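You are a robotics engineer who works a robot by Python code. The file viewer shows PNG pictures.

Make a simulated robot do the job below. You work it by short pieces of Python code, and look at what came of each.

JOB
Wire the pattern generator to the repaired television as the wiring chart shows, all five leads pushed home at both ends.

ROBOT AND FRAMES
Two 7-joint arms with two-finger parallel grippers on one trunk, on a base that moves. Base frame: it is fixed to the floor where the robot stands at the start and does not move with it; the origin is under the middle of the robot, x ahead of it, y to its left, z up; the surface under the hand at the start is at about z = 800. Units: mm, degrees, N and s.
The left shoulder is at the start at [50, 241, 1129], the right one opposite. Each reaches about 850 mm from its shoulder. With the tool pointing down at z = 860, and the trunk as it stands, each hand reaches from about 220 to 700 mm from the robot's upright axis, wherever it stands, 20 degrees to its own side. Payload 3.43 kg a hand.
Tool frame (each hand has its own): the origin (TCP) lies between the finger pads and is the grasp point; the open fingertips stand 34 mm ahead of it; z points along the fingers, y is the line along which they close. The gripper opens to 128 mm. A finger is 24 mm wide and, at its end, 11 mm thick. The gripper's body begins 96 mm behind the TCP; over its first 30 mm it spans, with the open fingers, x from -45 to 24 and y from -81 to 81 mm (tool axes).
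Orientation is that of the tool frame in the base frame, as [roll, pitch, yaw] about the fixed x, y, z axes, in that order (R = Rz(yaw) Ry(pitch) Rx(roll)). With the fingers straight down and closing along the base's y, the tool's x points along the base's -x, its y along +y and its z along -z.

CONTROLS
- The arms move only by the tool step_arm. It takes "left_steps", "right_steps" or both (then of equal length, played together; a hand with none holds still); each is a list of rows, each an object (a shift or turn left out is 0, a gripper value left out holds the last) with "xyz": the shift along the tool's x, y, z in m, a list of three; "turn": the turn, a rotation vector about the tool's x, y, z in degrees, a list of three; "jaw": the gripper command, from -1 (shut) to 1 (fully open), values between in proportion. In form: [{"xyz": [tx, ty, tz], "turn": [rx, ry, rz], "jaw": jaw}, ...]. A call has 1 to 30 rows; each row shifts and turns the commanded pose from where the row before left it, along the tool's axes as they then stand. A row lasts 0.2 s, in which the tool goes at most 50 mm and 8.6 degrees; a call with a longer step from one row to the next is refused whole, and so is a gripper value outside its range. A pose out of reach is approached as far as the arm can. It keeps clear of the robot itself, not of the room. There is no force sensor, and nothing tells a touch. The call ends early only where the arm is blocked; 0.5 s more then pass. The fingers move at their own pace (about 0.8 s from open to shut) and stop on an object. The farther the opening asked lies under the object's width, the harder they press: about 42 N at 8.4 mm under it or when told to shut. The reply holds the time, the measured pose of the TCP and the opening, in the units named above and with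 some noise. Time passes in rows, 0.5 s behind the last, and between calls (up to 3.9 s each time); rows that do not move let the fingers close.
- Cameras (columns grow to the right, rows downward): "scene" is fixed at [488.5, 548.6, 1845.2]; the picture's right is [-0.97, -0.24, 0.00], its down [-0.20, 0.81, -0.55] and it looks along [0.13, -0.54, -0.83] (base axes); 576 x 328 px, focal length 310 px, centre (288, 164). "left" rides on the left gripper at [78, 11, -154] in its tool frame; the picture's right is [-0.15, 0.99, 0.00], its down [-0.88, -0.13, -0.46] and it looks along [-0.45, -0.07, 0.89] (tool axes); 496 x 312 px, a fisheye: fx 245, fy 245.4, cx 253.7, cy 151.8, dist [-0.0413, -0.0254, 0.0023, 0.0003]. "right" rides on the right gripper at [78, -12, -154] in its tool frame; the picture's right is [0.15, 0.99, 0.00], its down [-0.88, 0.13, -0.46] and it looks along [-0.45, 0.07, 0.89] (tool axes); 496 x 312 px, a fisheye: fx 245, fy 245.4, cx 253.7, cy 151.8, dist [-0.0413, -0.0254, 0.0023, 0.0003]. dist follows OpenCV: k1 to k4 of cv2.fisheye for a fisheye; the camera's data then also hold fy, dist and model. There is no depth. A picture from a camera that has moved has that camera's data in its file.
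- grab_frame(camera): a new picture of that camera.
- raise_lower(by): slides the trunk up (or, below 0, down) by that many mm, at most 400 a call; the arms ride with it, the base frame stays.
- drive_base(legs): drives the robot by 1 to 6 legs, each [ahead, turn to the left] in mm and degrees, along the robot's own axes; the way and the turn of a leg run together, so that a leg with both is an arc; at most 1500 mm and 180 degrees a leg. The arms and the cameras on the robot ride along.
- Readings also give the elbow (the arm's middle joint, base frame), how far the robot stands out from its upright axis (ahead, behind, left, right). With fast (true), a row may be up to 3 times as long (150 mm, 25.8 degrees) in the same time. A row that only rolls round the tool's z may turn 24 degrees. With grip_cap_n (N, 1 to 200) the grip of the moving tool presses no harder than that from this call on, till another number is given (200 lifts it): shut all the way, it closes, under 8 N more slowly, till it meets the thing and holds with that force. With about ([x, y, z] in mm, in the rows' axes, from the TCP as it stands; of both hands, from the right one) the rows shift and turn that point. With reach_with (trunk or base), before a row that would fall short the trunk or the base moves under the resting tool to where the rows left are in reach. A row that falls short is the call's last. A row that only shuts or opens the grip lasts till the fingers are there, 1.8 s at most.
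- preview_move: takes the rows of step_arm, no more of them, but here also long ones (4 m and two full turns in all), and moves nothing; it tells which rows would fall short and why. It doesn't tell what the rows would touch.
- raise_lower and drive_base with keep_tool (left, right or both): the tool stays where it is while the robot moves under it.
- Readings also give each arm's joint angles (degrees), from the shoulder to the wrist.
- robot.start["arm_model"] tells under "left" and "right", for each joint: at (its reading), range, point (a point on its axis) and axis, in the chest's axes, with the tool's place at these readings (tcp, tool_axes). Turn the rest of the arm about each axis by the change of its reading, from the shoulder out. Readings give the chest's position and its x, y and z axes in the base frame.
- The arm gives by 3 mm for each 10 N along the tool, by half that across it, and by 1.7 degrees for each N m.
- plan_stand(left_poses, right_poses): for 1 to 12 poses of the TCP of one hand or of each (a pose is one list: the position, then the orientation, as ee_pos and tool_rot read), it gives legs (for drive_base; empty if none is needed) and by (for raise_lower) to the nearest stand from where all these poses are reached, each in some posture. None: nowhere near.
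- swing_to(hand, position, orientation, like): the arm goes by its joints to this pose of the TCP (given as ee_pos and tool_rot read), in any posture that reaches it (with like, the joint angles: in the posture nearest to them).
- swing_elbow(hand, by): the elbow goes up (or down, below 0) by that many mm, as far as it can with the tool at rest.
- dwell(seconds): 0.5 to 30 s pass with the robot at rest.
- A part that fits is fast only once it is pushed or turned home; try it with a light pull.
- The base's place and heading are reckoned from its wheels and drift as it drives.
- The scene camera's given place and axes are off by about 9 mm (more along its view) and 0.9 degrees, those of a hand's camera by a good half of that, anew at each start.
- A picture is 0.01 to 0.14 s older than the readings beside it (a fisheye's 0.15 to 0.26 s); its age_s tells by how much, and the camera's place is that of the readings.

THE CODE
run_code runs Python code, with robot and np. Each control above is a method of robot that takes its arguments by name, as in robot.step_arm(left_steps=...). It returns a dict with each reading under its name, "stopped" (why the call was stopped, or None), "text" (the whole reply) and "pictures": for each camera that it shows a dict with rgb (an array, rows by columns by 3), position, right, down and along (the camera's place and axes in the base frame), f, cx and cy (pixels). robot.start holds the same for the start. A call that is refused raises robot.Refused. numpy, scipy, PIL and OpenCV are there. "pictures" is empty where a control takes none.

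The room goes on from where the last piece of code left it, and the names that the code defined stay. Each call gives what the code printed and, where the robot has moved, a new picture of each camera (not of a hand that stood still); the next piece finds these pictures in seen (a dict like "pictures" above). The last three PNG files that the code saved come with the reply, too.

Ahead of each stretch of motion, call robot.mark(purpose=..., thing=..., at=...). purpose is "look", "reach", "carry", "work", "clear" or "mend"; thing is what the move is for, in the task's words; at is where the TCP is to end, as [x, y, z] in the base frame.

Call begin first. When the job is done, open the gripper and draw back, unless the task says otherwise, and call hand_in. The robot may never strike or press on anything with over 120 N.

Request:
begin()

```text
The code runs in /workdir/runs/start0.
t: 0.0
left_ee_pos: [292.8, 84.9, 1246.0]
left_tool_rot: [-179.9, 0.1, 180.0]
left_opening: 128.0
left_joint angles: [136.0, 23.8, -77.1, 91.0, -42.6, 115.2, -96.4]
left_elbow: [249.6, 347.3, 1339.8]
right_ee_pos: [365.0, -247.7, 1246.0]
right_tool_rot: [179.9, 0.0, 179.9]
right_opening: 128.0
right_joint angles: [-17.8, 143.5, 52.8, 86.0, 141.8, -108.6, 39.1]
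right_elbow: [139.0, -413.6, 1369.9]
trunk travel left (down, up): [-300.0, 101.0]
robot x, y, heading: [-0.3, 4.5, -0.0]
stands out: [413.0, 280.0, 414.0, 488.0]
chest position: [0.5, -1.1, 1128.4]
chest axes: [[1.0, 0.0, 0.0], [0.0, 1.0, 0.0], [0.0, 0.0, 1.0]]
at 0 s; pictures: scene, right, left
```

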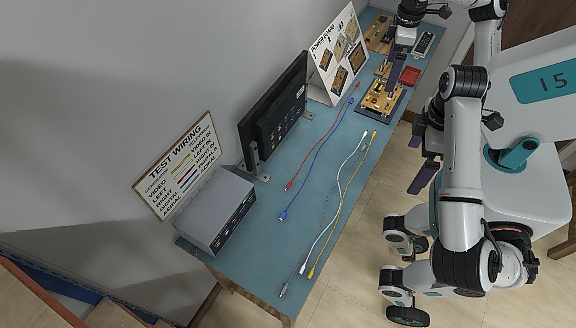

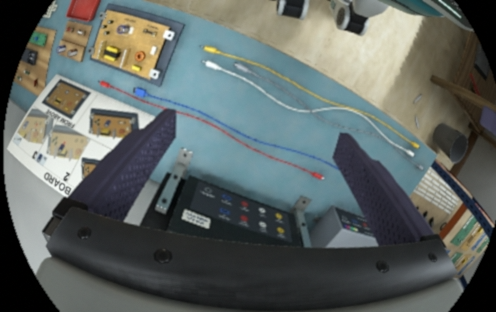

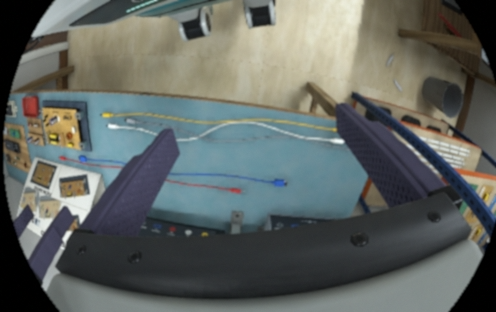

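```python
import numpy as np, cv2, os
from PIL import Image
print(robot.start.keys())
for k,v in robot.start.items():
    if k not in('pictures','text'): print(k, v)
P=robot.start['pictures']
for c,p in P.items():
    print(c,{k:(v if k!='rgb' else v.shape) for k,v in p.items()})
def up(rgb,name,s=3,box=None):
    im=Image.fromarray(np.asarray(rgb).astype(np.uint8))
    if box: im=im.crop(box)
    im=im.resize((int(im.width*s),int(im.height*s)),Image.LANCZOS)
    im.save(name)
up(P['scene']['rgb'],'a.png',5,(120,0,450,328))
up(P['right']['rgb'],'b.png',3)
up(P['left']['rgb'],'c.png',3)
print(os.getcwd())
```

```text
dict_keys(['stopped', 'text', 't', 'left_ee_pos', 'left_tool_rot', 'left_opening', 'left_joint angles', 'left_elbow', 'right_ee_pos', 'right_tool_rot', 'right_opening', 'right_joint angles', 'right_elbow', 'trunk travel left (down, up)', 'robot x, y, heading', 'stands out', 'chest position', 'chest axes', 'pictures', 'arm_model'])
stopped None
t 0.0
left_ee_pos [292.8, 84.9, 1246.0]
left_tool_rot [-179.9, 0.1, 180.0]
left_opening 128.0
left_joint angles [136.0, 23.8, -77.1, 91.0, -42.6, 115.2, -96.4]
left_elbow [249.6, 347.3, 1339.8]
right_ee_pos [365.0, -247.7, 1246.0]
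right_tool_rot [179.9, 0.0, 179.9]
right_opening 128.0
right_joint angles [-17.8, 143.5, 52.8, 86.0, 141.8, -108.6, 39.1]
right_elbow [139.0, -413.6, 1369.9]
trunk travel left (down, up) [-300.0, 101.0]
robot x, y, heading [-0.3, 4.5, -0.0]
stands out [413.0, 280.0, 414.0, 488.0]
chest position [0.5, -1.1, 1128.4]
chest axes [[1.0, 0.0, 0.0], [0.0, 1.0, 0.0], [0.0, 0.0, 1.0]]
arm_model {'left': {'at': [135.96, 23.78, -77.09, 91.01, -42.64, 115.16, -96.39], 'range': [[-66.0, 170.0], [-23.0, 147.0], [-147.0, 147.0], [2.0, 144.0], [-164.0, 164.0], [-115.0, 115.0], [-172.0, 172.0]], 'point': [[50.0, 176.8, 0.0], [50.0, 241.2, 0.0], [109.2, 278.7, 61.2], [249.5, 348.3, 212.7], [272.0, 269.8, 266.9], [292.7, 86.4, 353.8], [292.7, 86.3, 298.8]], 'axis': [[0.0, -1.0, 0.0], [-0.7188, 0.0, 0.6952], [-0.6362, -0.4033, -0.6578], [0.7633, -0.2044, -0.6129], [-0.1014, 0.899, -0.4261], [0.9937, 0.1121, -0.0001], [0.0, 0.001, 1.0]], 'slides': [False, False, False, False, False, False, False], 'tcp': [292.7, 86.1, 117.8], 'tool_axes': [[-1.0, -0.0008, 0.0], [-0.0008, 1.0, -0.001], [0.0, -0.001, -1.0]]}, 'right': {'at': [-17.76, 143.46, 52.76, 86.04, 141.8, -108.55, 39.12], 'range': [[-66.0, 170.0], [-23.0, 147.0], [-147.0, 147.0], [2.0, 144.0], [-164.0, 164.0], [-115.0, 115.0], [-172.0, 172.0]], 'point': [[50.0, -176.7, 0.0], [50.0, -241.1, 0.0], [72.8, -296.5, 71.2], [140.4, -412.9, 242.5], [215.0, -368.4, 288.0], [365.1, -246.6, 353.1], [365.2, -246.6, 298.1]], 'axis': [[0.0, -1.0, 0.0], [-0.9523, 0.0, 0.3051], [0.2451, -0.5954, 0.7651], [-0.6482, 0.4862, 0.586], [0.7361, 0.597, 0.3189], [0.6298, -0.7767, 0.0002], [0.0007, 0.0004, -1.0]], 'slides': [False, False, False, False, False, False, False], 'tcp': [365.3, -246.5, 117.1], 'tool_axes': [[-1.0, 0.0013, -0.0007], [0.0013, 1.0, 0.0004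], [0.0007, 0.0004, -1.0]]}}
scene {'position': array([ 488.5,  548.6, 1845.2]), 'right': array([-0.9713, -0.2377,  0.    ]), 'down': array([-0.1982,  0.8099, -0.552 ]), 'along': array([ 0.1312, -0.5362, -0.8338]), 'f': 310.1, 'cx': 288.0, 'cy': 164.0, 'age_s': 0.058, 'rgb': (328, 576, 3)}
right {'position': array([ 288.6, -258.7, 1398.4]), 'right': array([-0.1458,  0.9893,  0.0022]), 'down': array([0.8803, 0.1288, 0.4567]), 'along': array([ 0.4515,  0.0684, -0.8896]), 'f': 245.0, 'cx': 253.7, 'cy': 151.8, 'fy': 245.4, 'dist': array([-0.0413, -0.0254,  0.0023,  0.0003]), 'model': 'fisheye', 'age_s': 0.22, 'rgb': (312, 496, 3)}
left {'position': array([ 215.5,   98.6, 1400.2]), 'right': array([1.456e-01, 9.893e-01, 1.000e-04]), 'down': array([ 0.8802, -0.1297,  0.4565]), 'along': array([ 0.4516, -0.0664, -0.8898]), 'f': 245.0, 'cx': 253.7, 'cy': 151.8, 'fy': 245.4, 'dist': array([-0.0413, -0.0254,  0.0023,  0.0003]), 'model': 'fisheye', 'age_s': 0.247, 'rgb': (312, 496, 3)}
/workdir/runs/start0
at 0 s; pictures: a.png, b.png, c.png
```

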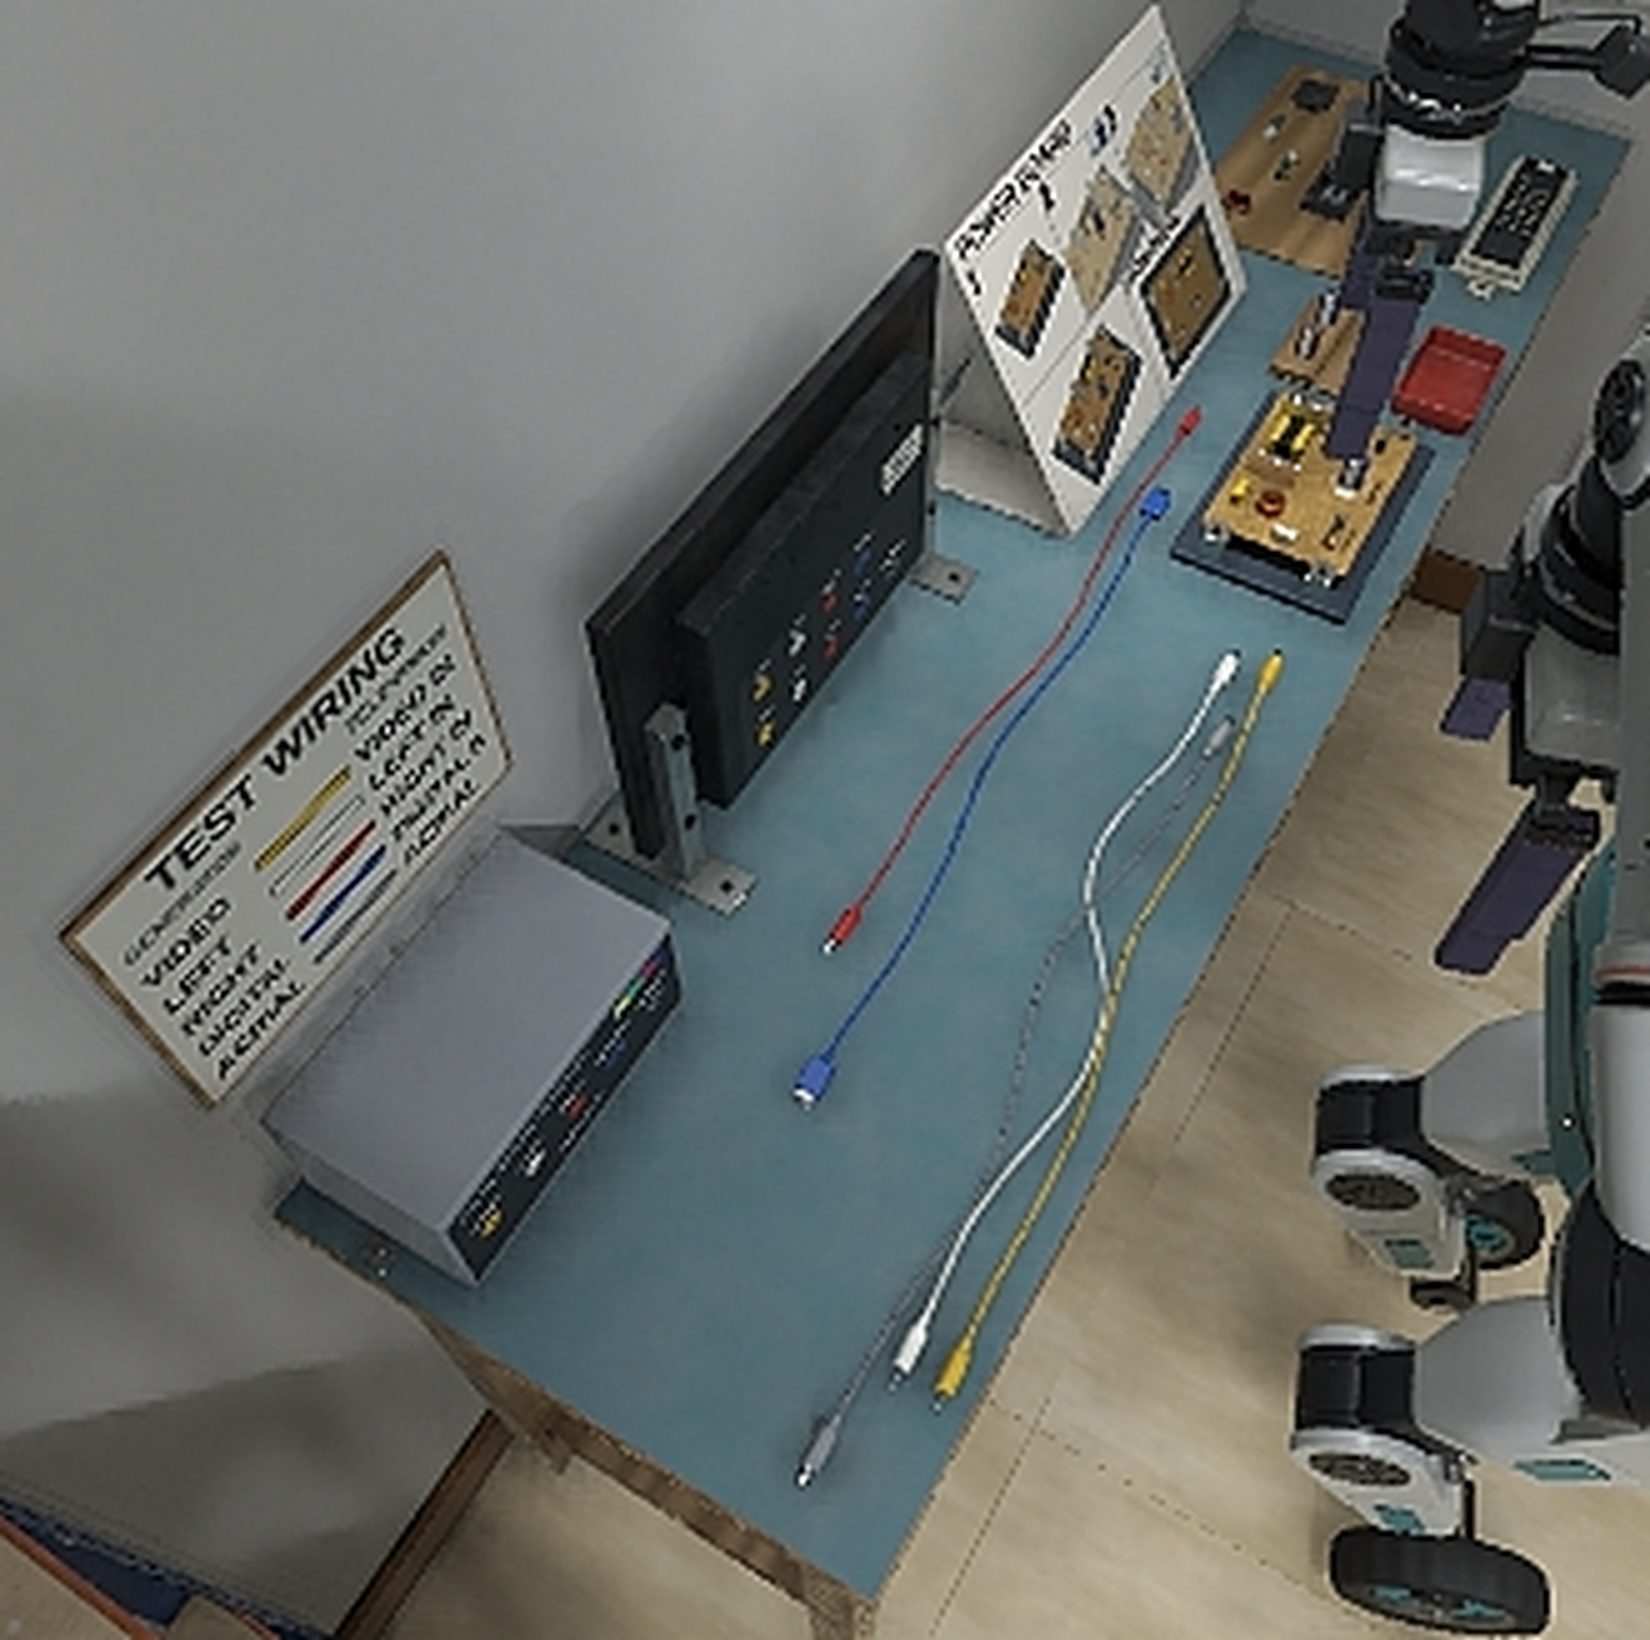

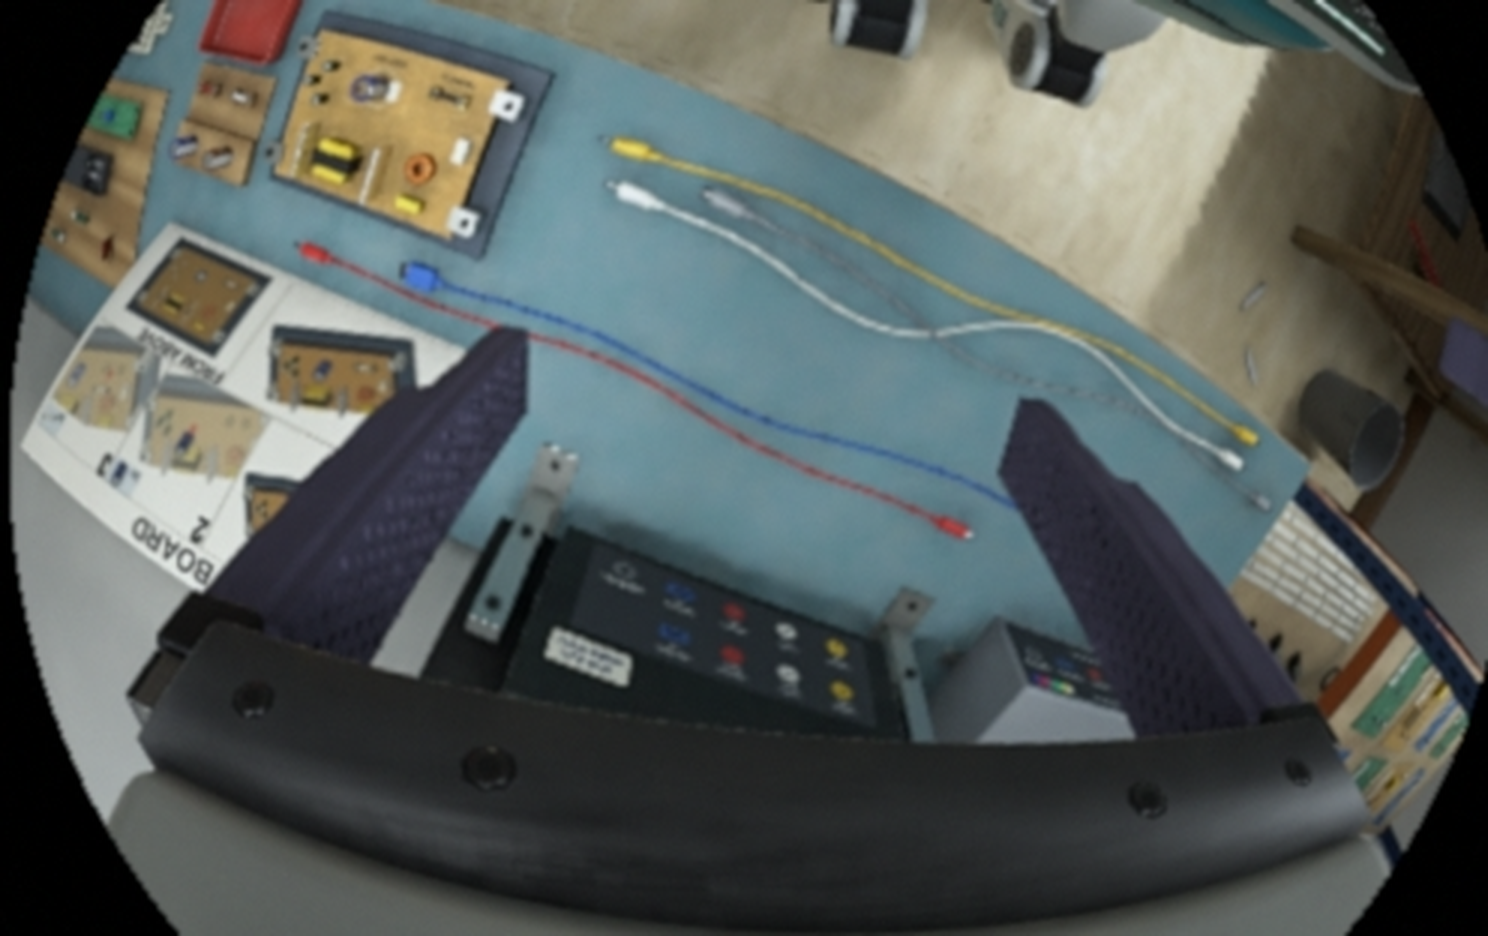

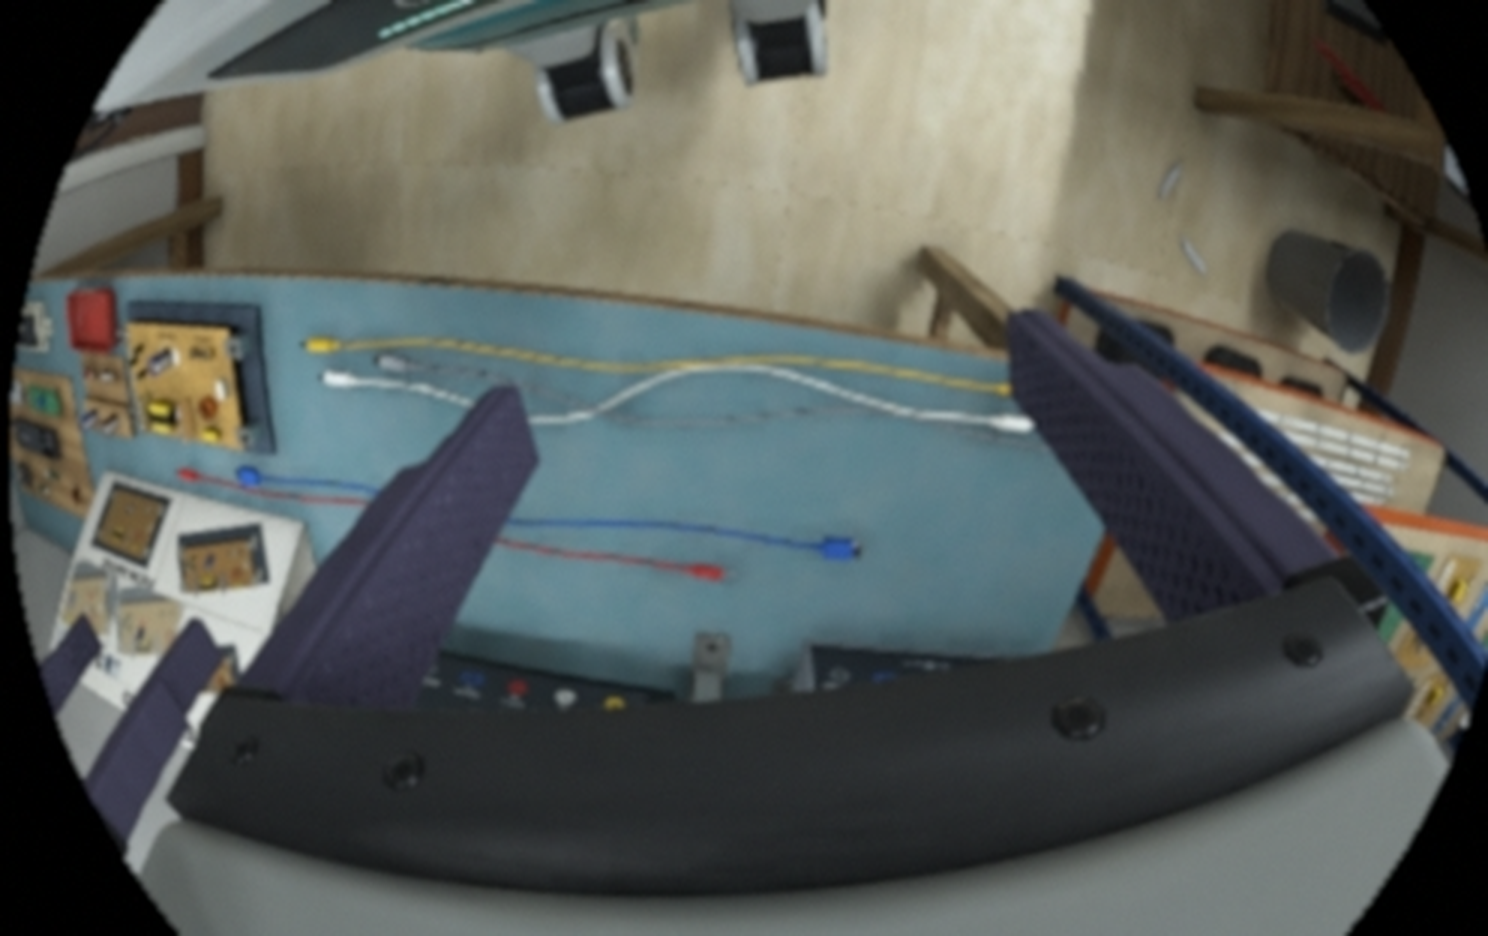

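```python
src = r'''
import numpy as np, cv2
from PIL import Image, ImageDraw
from scipy.spatial.transform import Rotation as Rot
def camR(p): return np.array([p['right'],p['down'],p['along']],float).T  # cam->base
def project(p,X):
    X=np.asarray(X,float); sh=X.shape[:-1]; X=X.reshape(-1,3)
    c=(X-p['position'])@camR(p)
    if p.get('model')=='fisheye':
        r=np.hypot(c[:,0],c[:,1]); th=np.arctan2(r,c[:,2]); k=p['dist']
        td=th*(1+k[0]*th**2+k[1]*th**4+k[2]*th**6+k[3]*th**8)
        s=td/np.maximum(r,1e-9)
        u=p['f']*c[:,0]*s+p['cx']; v=p['fy']*c[:,1]*s+p['cy']
        bad=th>1.45; u[bad]=-1000; v[bad]=-1000
    else:
        u=p['f']*c[:,0]/c[:,2]+p['cx']; v=p['f']*c[:,1]/c[:,2]+p['cy']
    return np.stack([u,v],-1).reshape(sh+(2,))
def ray(p,uv):
    u,v=uv
    if p.get('model')=='fisheye':
        x=(u-p['cx'])/p['f']; y=(v-p['cy'])/p['fy']; td=np.hypot(x,y); k=p['dist']; th=td
        for i in range(30):
            f=th*(1+k[0]*th**2+k[1]*th**4+k[2]*th**6+k[3]*th**8)-td
            df=1+3*k[0]*th**2+5*k[1]*th**4+7*k[2]*th**6+9*k[3]*th**8
            th-=f/df
        s=np.sin(th)/max(td,1e-9); d=np.array([x*s,y*s,np.cos(th)])
    else:
        d=np.array([(u-p['cx'])/p['f'],(v-p['cy'])/p['f'],1.]); d/=np.linalg.norm(d)
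    d=camR(p)@d
    return d/np.linalg.norm(d)
def hit(p,uv,z=None,n=None,o=None):
    d=ray(p,uv); c=np.asarray(p['position'],float)
    if z is not None: n=np.array([0,0,1.]); o=np.array([0,0,z])
    n=np.asarray(n,float)
    return c+d*((np.asarray(o)-c)@n)/(d@n)
def tri(obs):
    A=np.zeros((3,3)); b=np.zeros(3)
    for p,uv in obs:
        d=ray(p,uv); M=np.eye(3)-np.outer(d,d); A+=M; b+=M@p['position']
    X=np.linalg.solve(A,b)
    return X,[np.round(project(p,X)-np.array(uv),1) for p,uv in obs]
def up(rgb,name,s=3,box=None):
    im=Image.fromarray(np.clip(np.asarray(rgb),0,255).astype(np.uint8))
    if box: im=im.crop(box)
    im=im.resize((int(im.width*s),int(im.height*s)),Image.BICUBIC)
    if name: im.save(name)
    return im
def upg(rgb,name,s,box,step=10,gain=1.0,gamma=1.0,pts=None):
    a=255*(np.clip(np.asarray(rgb,float)*gain,0,255)/255)**gamma
    im=up(a,None,s,box); d=ImageDraw.Draw(im)
    for u in range((box[0]//step+1)*step,box[2],step):
        x=(u-box[0]+.5)*s; d.line([x,0,x,8],fill=(255,255,0)); d.text((x+2,8),str(u),fill=(255,255,0))
    for v in range((box[1]//step+1)*step,box[3],step):
        y=(v-box[1]+.5)*s; d.line([0,y,8,y],fill=(255,255,0)); d.text((10,y-4),str(v),fill=(255,255,0))
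    if pts is not None:
        for q in pts:
            x=(q[0]-box[0]+.5)*s; y=(q[1]-box[1]+.5)*s
            d.line([x-5,y,x+5,y],fill=(255,0,255)); d.line([x,y-5,x,y+5],fill=(255,0,255))
    if name: im.save(name)
    return im
def ortho(p,o,ex,ey,w,h,res,name=None,gain=1.0,gamma=1.0,grid=None,org=(0,0),sg=(1,1)):
    o=np.asarray(o,float);ex=np.asarray(ex,float);ey=np.asarray(ey,float)
    U,V=np.meshgrid(np.arange(int(w/res))*res,np.arange(int(h/res))*res)
    X=o+U[...,None]*ex+V[...,None]*ey
    uv=project(p,X).astype(np.float32)
    a=cv2.remap(np.asarray(p['rgb'],np.float32),uv[...,0],uv[...,1],cv2.INTER_CUBIC)
    a=255*(np.clip(a*gain,0,255)/255)**gamma
    im=Image.fromarray(a.astype(np.uint8))
    if grid:
        d=ImageDraw.Draw(im)
        for u in np.arange(0,w,grid):
            d.line([u/res,0,u/res,8],fill=(255,255,0)); d.text((u/res+2,8),'%g'%(org[0]+sg[0]*u),fill=(255,255,0))
            for v in np.arange(0,h,grid):
                d.line([u/res-2,v/res,u/res+2,v/res],fill=(255,255,0));d.line([u/res,v/res-2,u/res,v/res+2],fill=(255,255,0))
        for v in np.arange(0,h,grid):
            d.text((10,v/res-4),'%g'%(org[1]+sg[1]*v),fill=(255,255,0))
    if name: im.save(name)
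    return im
def top(p,z,x1,y1,w,h,res,name=None,grid=50,**k):
    # picture right = -y, picture down = -x
    return ortho(p,[x1,y1,z],[0,-1,0],[-1,0,0],w,h,res,name,grid=grid,org=(y1,x1),sg=(-1,-1),**k)
'''
open('/workdir/runs/start0/h.py','w').write(src); exec(src)
def avg(cam,n=6):
    ps=[robot.grab_frame(camera=cam)['pictures'][cam] for i in range(n)]
    p=dict(ps[-1]); p['rgb']=np.mean([np.asarray(q['rgb'],float) for q in ps],0)
    for k in('position','right','down','along'): p[k]=np.mean([q[k] for q in ps],0)
    return p
r=robot.grab_frame(camera='scene'); print(r['text']); print(r.keys())
S0=avg('scene',10); R0=avg('right',8); L0=avg('left',8)
top(S0,800,950,600,1400,750,0.9,'a.png')
top(R0,800,950,600,1400,750,0.9,'b.png')
top(L0,800,950,600,1400,750,0.9,'c.png')
```

```text
taken
dict_keys(['stopped', 'text', 'taken', 'pictures'])
at 0 s; pictures: a.png, b.png, c.png
```

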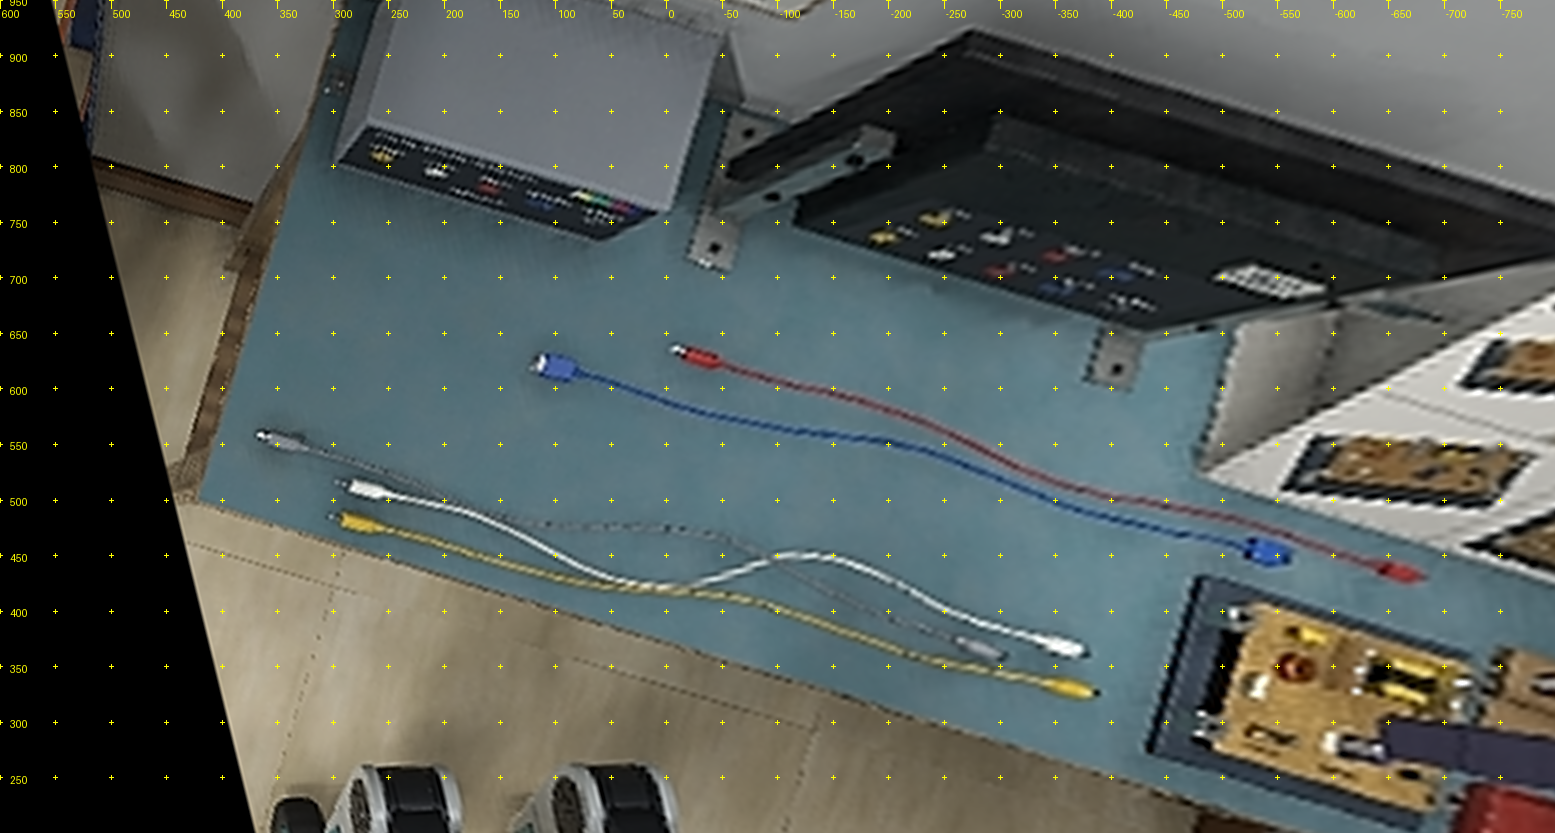

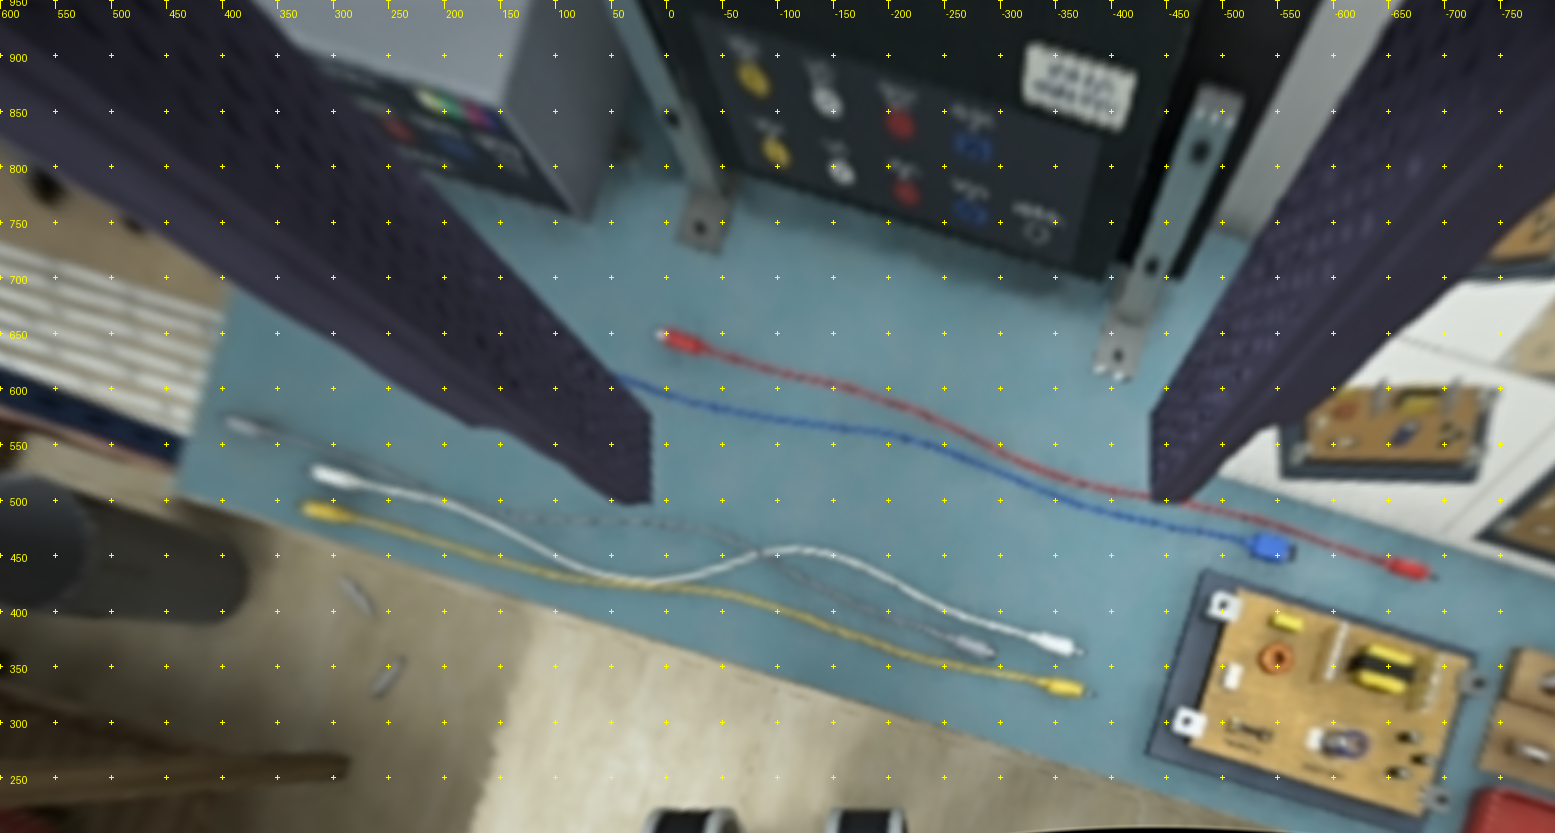

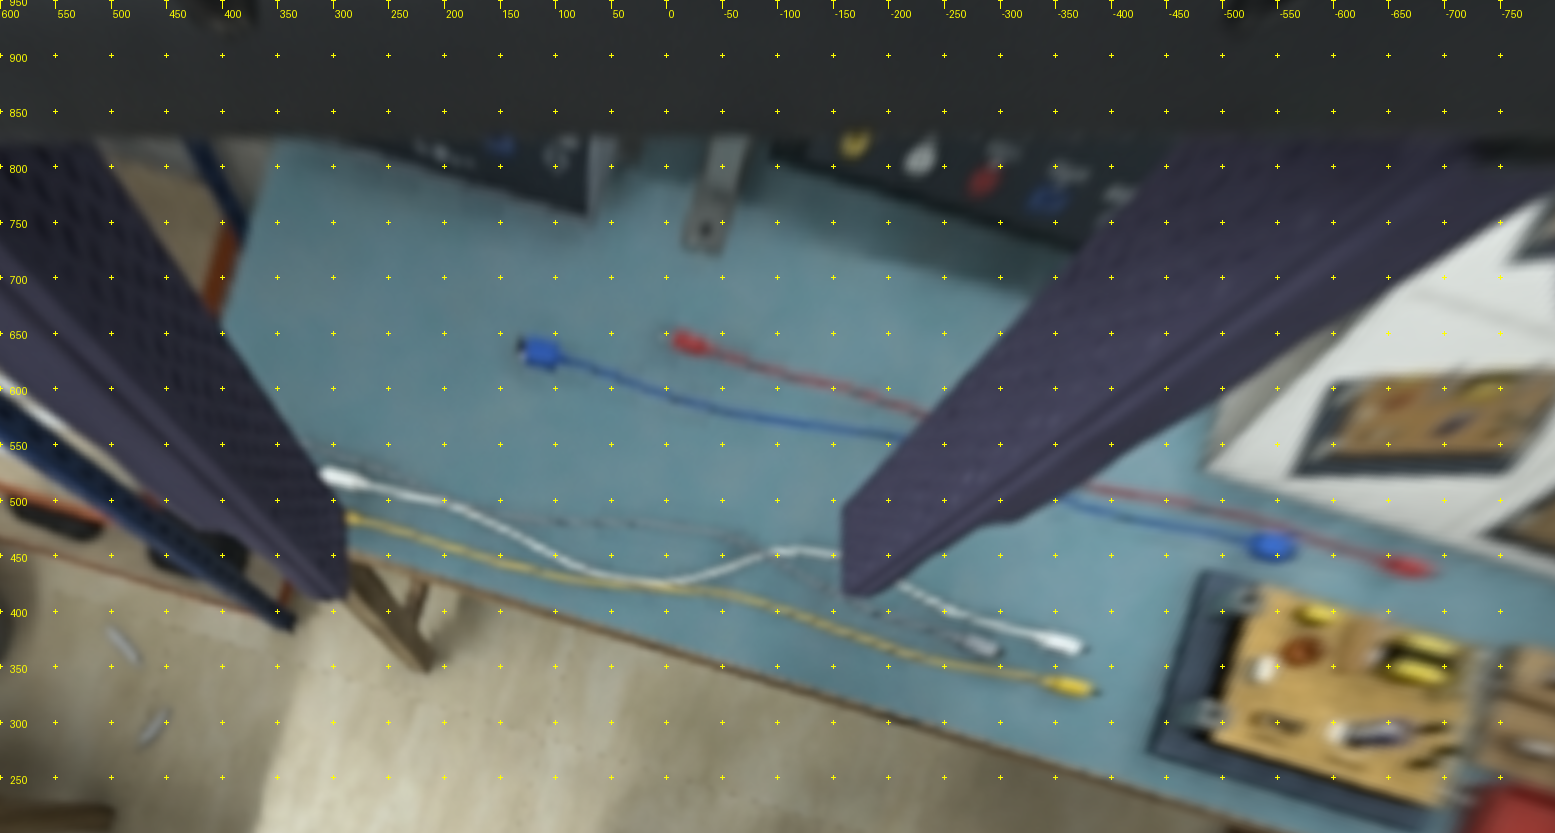

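```python
upg(S0['rgb'],'a.png',11,(125,105,265,260),gamma=0.8)
upg(S0['rgb'],'b.png',12,(230,45,325,190),gamma=0.65)
upg(R0['rgb'],'c.png',7,(150,135,385,260),gamma=0.7)
```

```text
at 0 s; pictures: a.png, b.png, c.png
```

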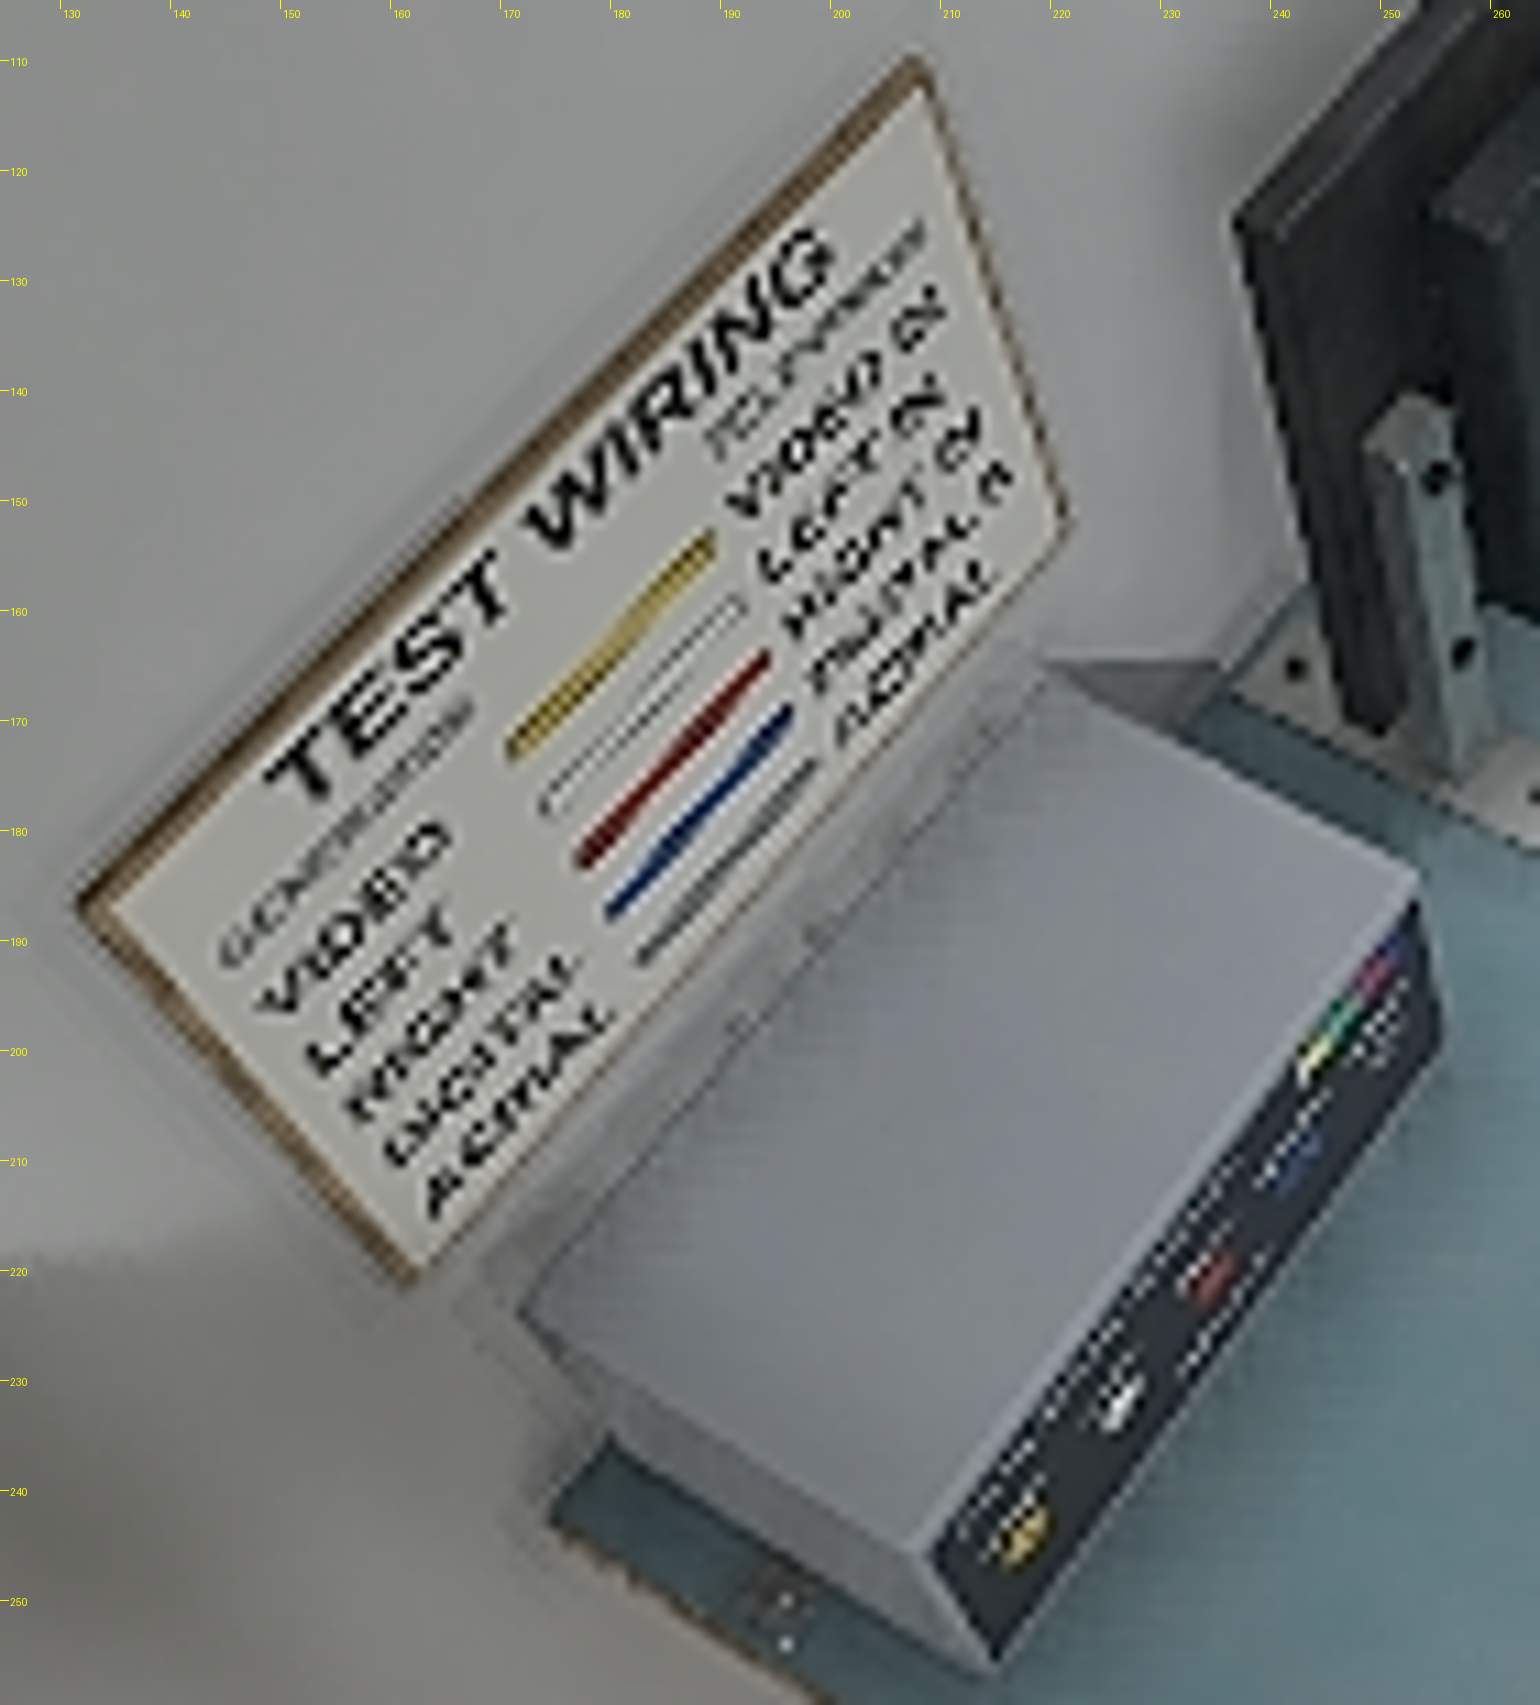

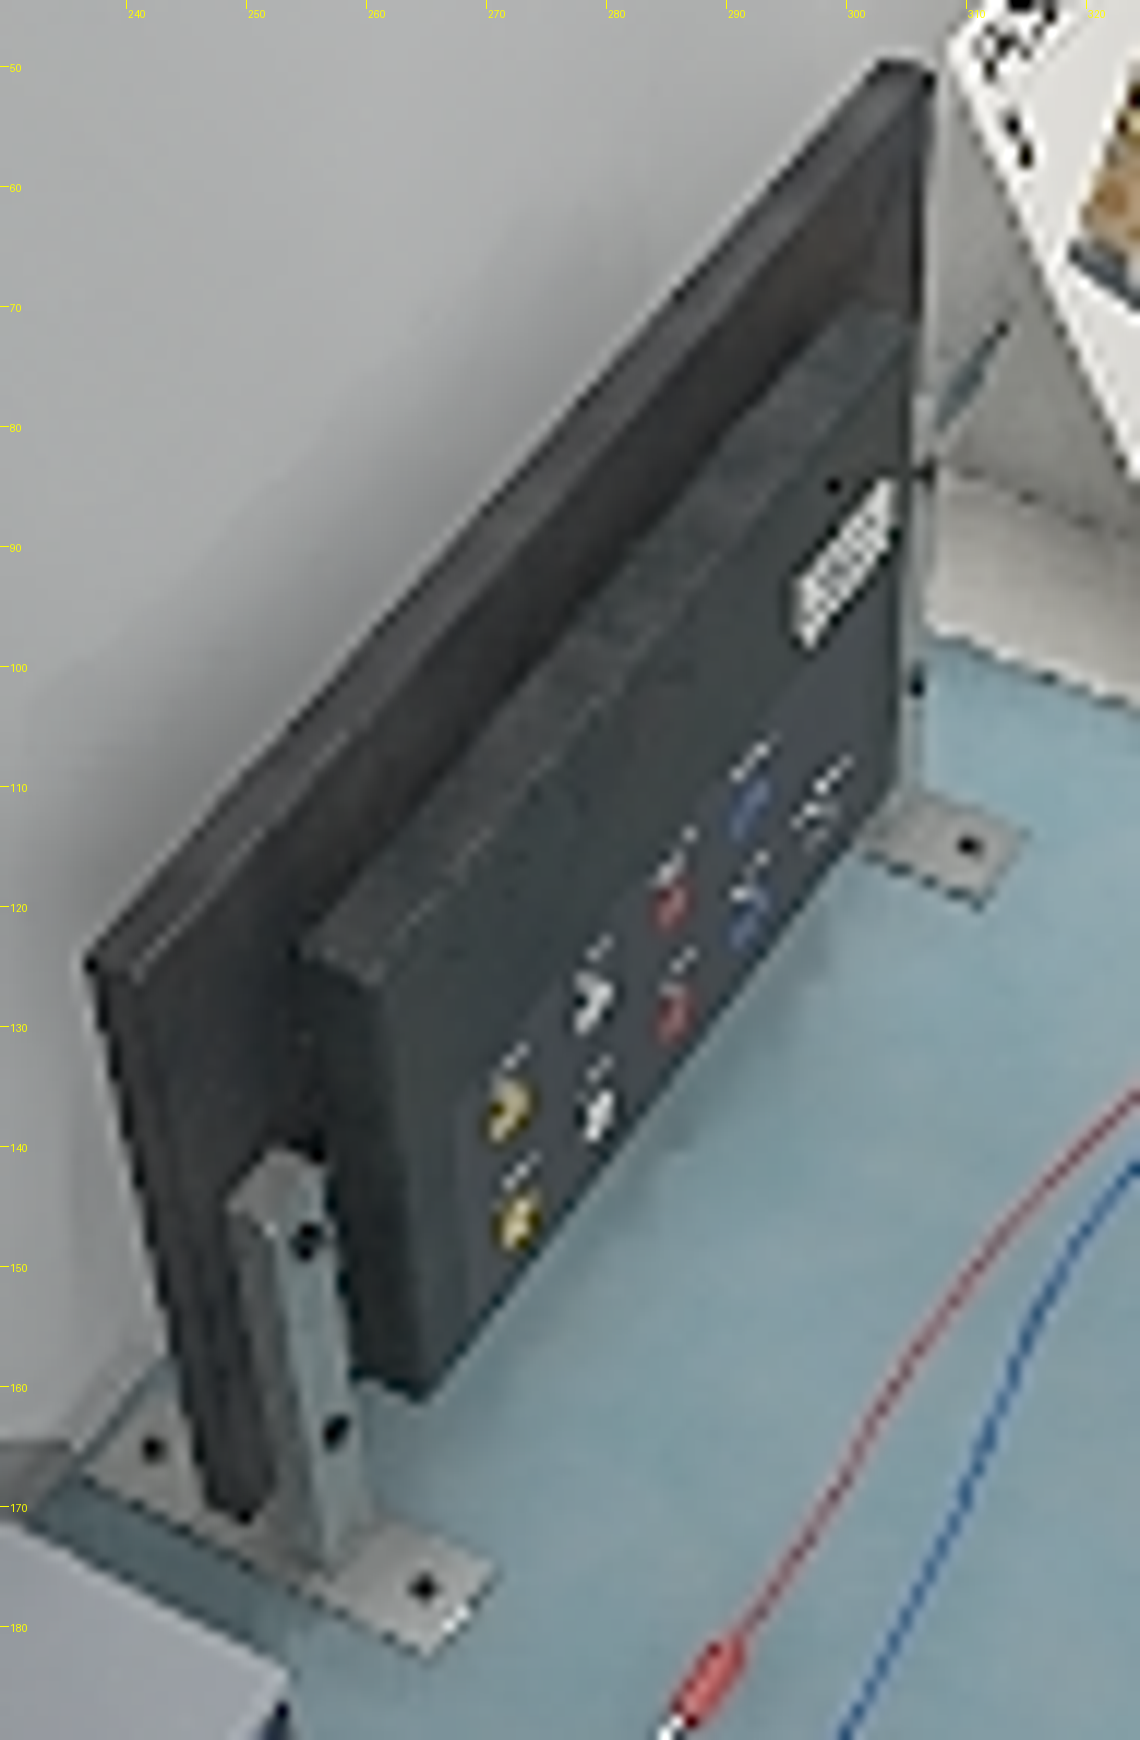

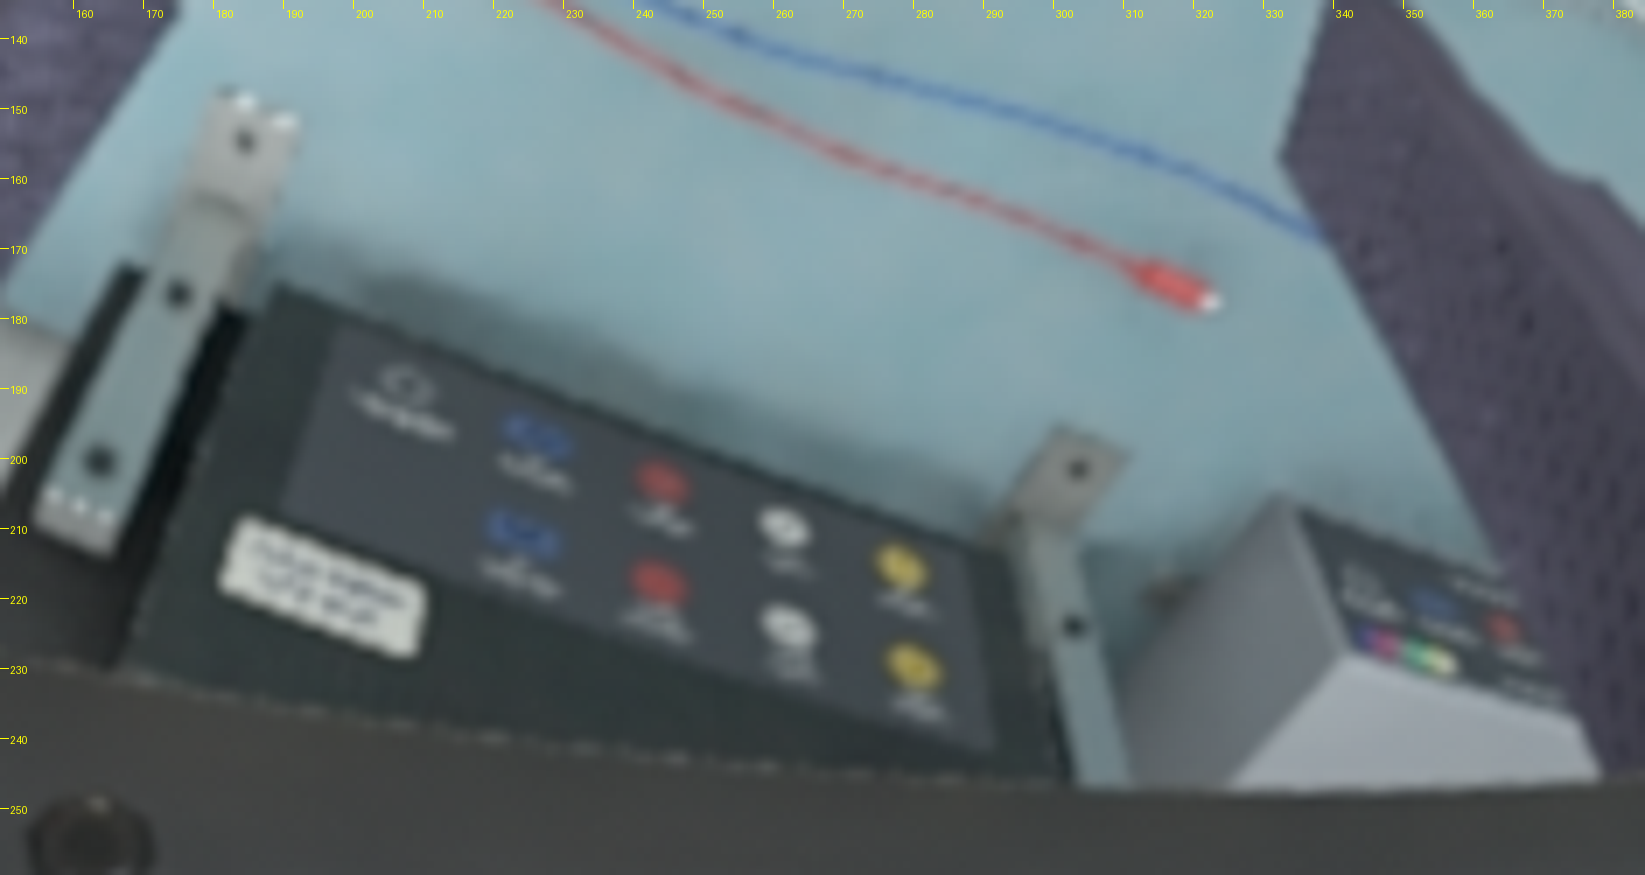

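```python
pts={'Ylo':((272.5,146.3),(278.3,215.5)),'Yup':((272,137),(280,229.6)),'Wlo':((279.3,137.2),(261.6,209.8)),'Wup':((279,127.7),(262.2,224)),
'Rlo':((285.7,129),(244.3,203.3)),'Rup':((285.5,119.5),(243.7,217.8)),'Blo':((291.7,121),(226.2,196.6)),'Bup':((291.8,111.7),(224.4,211)),'A':((297.5,113),(207.7,189.3)),
'gR':((234.7,220.6),(364.3,224.3)),'gB':((242.5,210),(354.5,220.7)),'gA':((249.7,199.5),(344,217.3)),'b1':((264.8,176.8),(303.5,201.5)),'b2':((310.2,114.9),(184.5,154.7)),
'gtop':((253.3,184.5),(342,228)),'gbot':((255.8,199),(333,205))}
a=np.radians(-16.3); U=np.array([np.cos(a),np.sin(a),0]); V=np.array([-np.sin(a),np.cos(a),0]); Z=np.array([0,0,1.])
for k,(s,r) in pts.items():
    X,e=tri([(S0,s),(R0,r)]); print(k,X.round(1),'uv',round(X@U,1),round(X@V,1),e)
X,e=tri([(L0,(237.3,215.6)),(R0,(303.5,201.5))]); print(X,e)
ortho(S0,U*865+V*600+Z*1250,-V,-Z,450,350,0.35,'a.png')
ortho(R0,U*765+V*200+Z*1030,-V,-Z,450,230,0.3,'b.png',gamma=0.7)
```

```text
Ylo [ 716.6 -124.8  903.6] uv 722.8 81.3 [array([-0.7, -1. ]), array([ 0.9, -1.4])]
Yup [ 715.8 -125.3  959.3] uv 722.2 80.6 [array([-0.6, -1. ]), array([ 0.9, -1.3])]
Wlo [ 702.3 -173.2  903.7] uv 722.7 30.9 [array([-0.6, -0.9]), array([ 0.9, -1.3])]
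Wup [ 701.8 -173.6  959.5] uv 722.3 30.4 [array([-0.5, -0.9]), array([ 0.9, -1.2])]
Rlo [ 688.6 -220.9  901.4] uv 722.9 -18.8 [array([-0.6, -0.9]), array([ 0.9, -1.3])]
Rup [ 688.8 -220.8  957.4] uv 723.1 -18.6 [array([-0.6, -0.9]), array([ 1. , -1.4])]
Blo [ 675.7 -269.4  899. ] uv 724.1 -68.9 [array([-0.6, -0.9]), array([ 1. , -1.3])]
Bup [ 675.7 -268.4  955. ] uv 723.9 -68.0 [array([-0.6, -1.1]), array([ 1.2, -1.6])]
A [ 662.5 -318.7  897. ] uv 725.3 -120.0 [array([-0.5, -0.8]), array([ 0.8, -1.2])]
gR [765.5 183.8 870.3] uv 683.1 391.2 [array([-0.8, -0.9]), array([ 0.6, -1. ])]
gB [752.7 139.5 867.6] uv 683.3 345.1 [array([-0.7, -0.8]), array([ 0.6, -1. ])]
gA [740.7  94.9 866.9] uv 684.3 299.0 [array([-0.6, -0.7]), array([ 0.6, -0.9])]
b1 [726.8 -35.9 817.7] uv 707.7 169.5 [array([-0.7, -0.8]), array([ 0.7, -1.1])]
b2 [ 620.9 -401.7  808.6] uv 708.7 -211.3 [array([-0.5, -0.8]), array([ 0.8, -1.2])]
gtop [730.6  65.3 927.1] uv 682.9 267.8 [array([-0.6, -0.7]), array([ 0.6, -0.9])]
gbot [731.4  65.7 819.3] uv 683.6 268.4 [array([-0.6, -0.6]), array([ 0.5, -0.8])]
[740.30067841 -32.45466191 805.324568  ] [array([0. , 0.1]), array([-0. , -0.1])]
at 0 s; pictures: a.png, b.png
```

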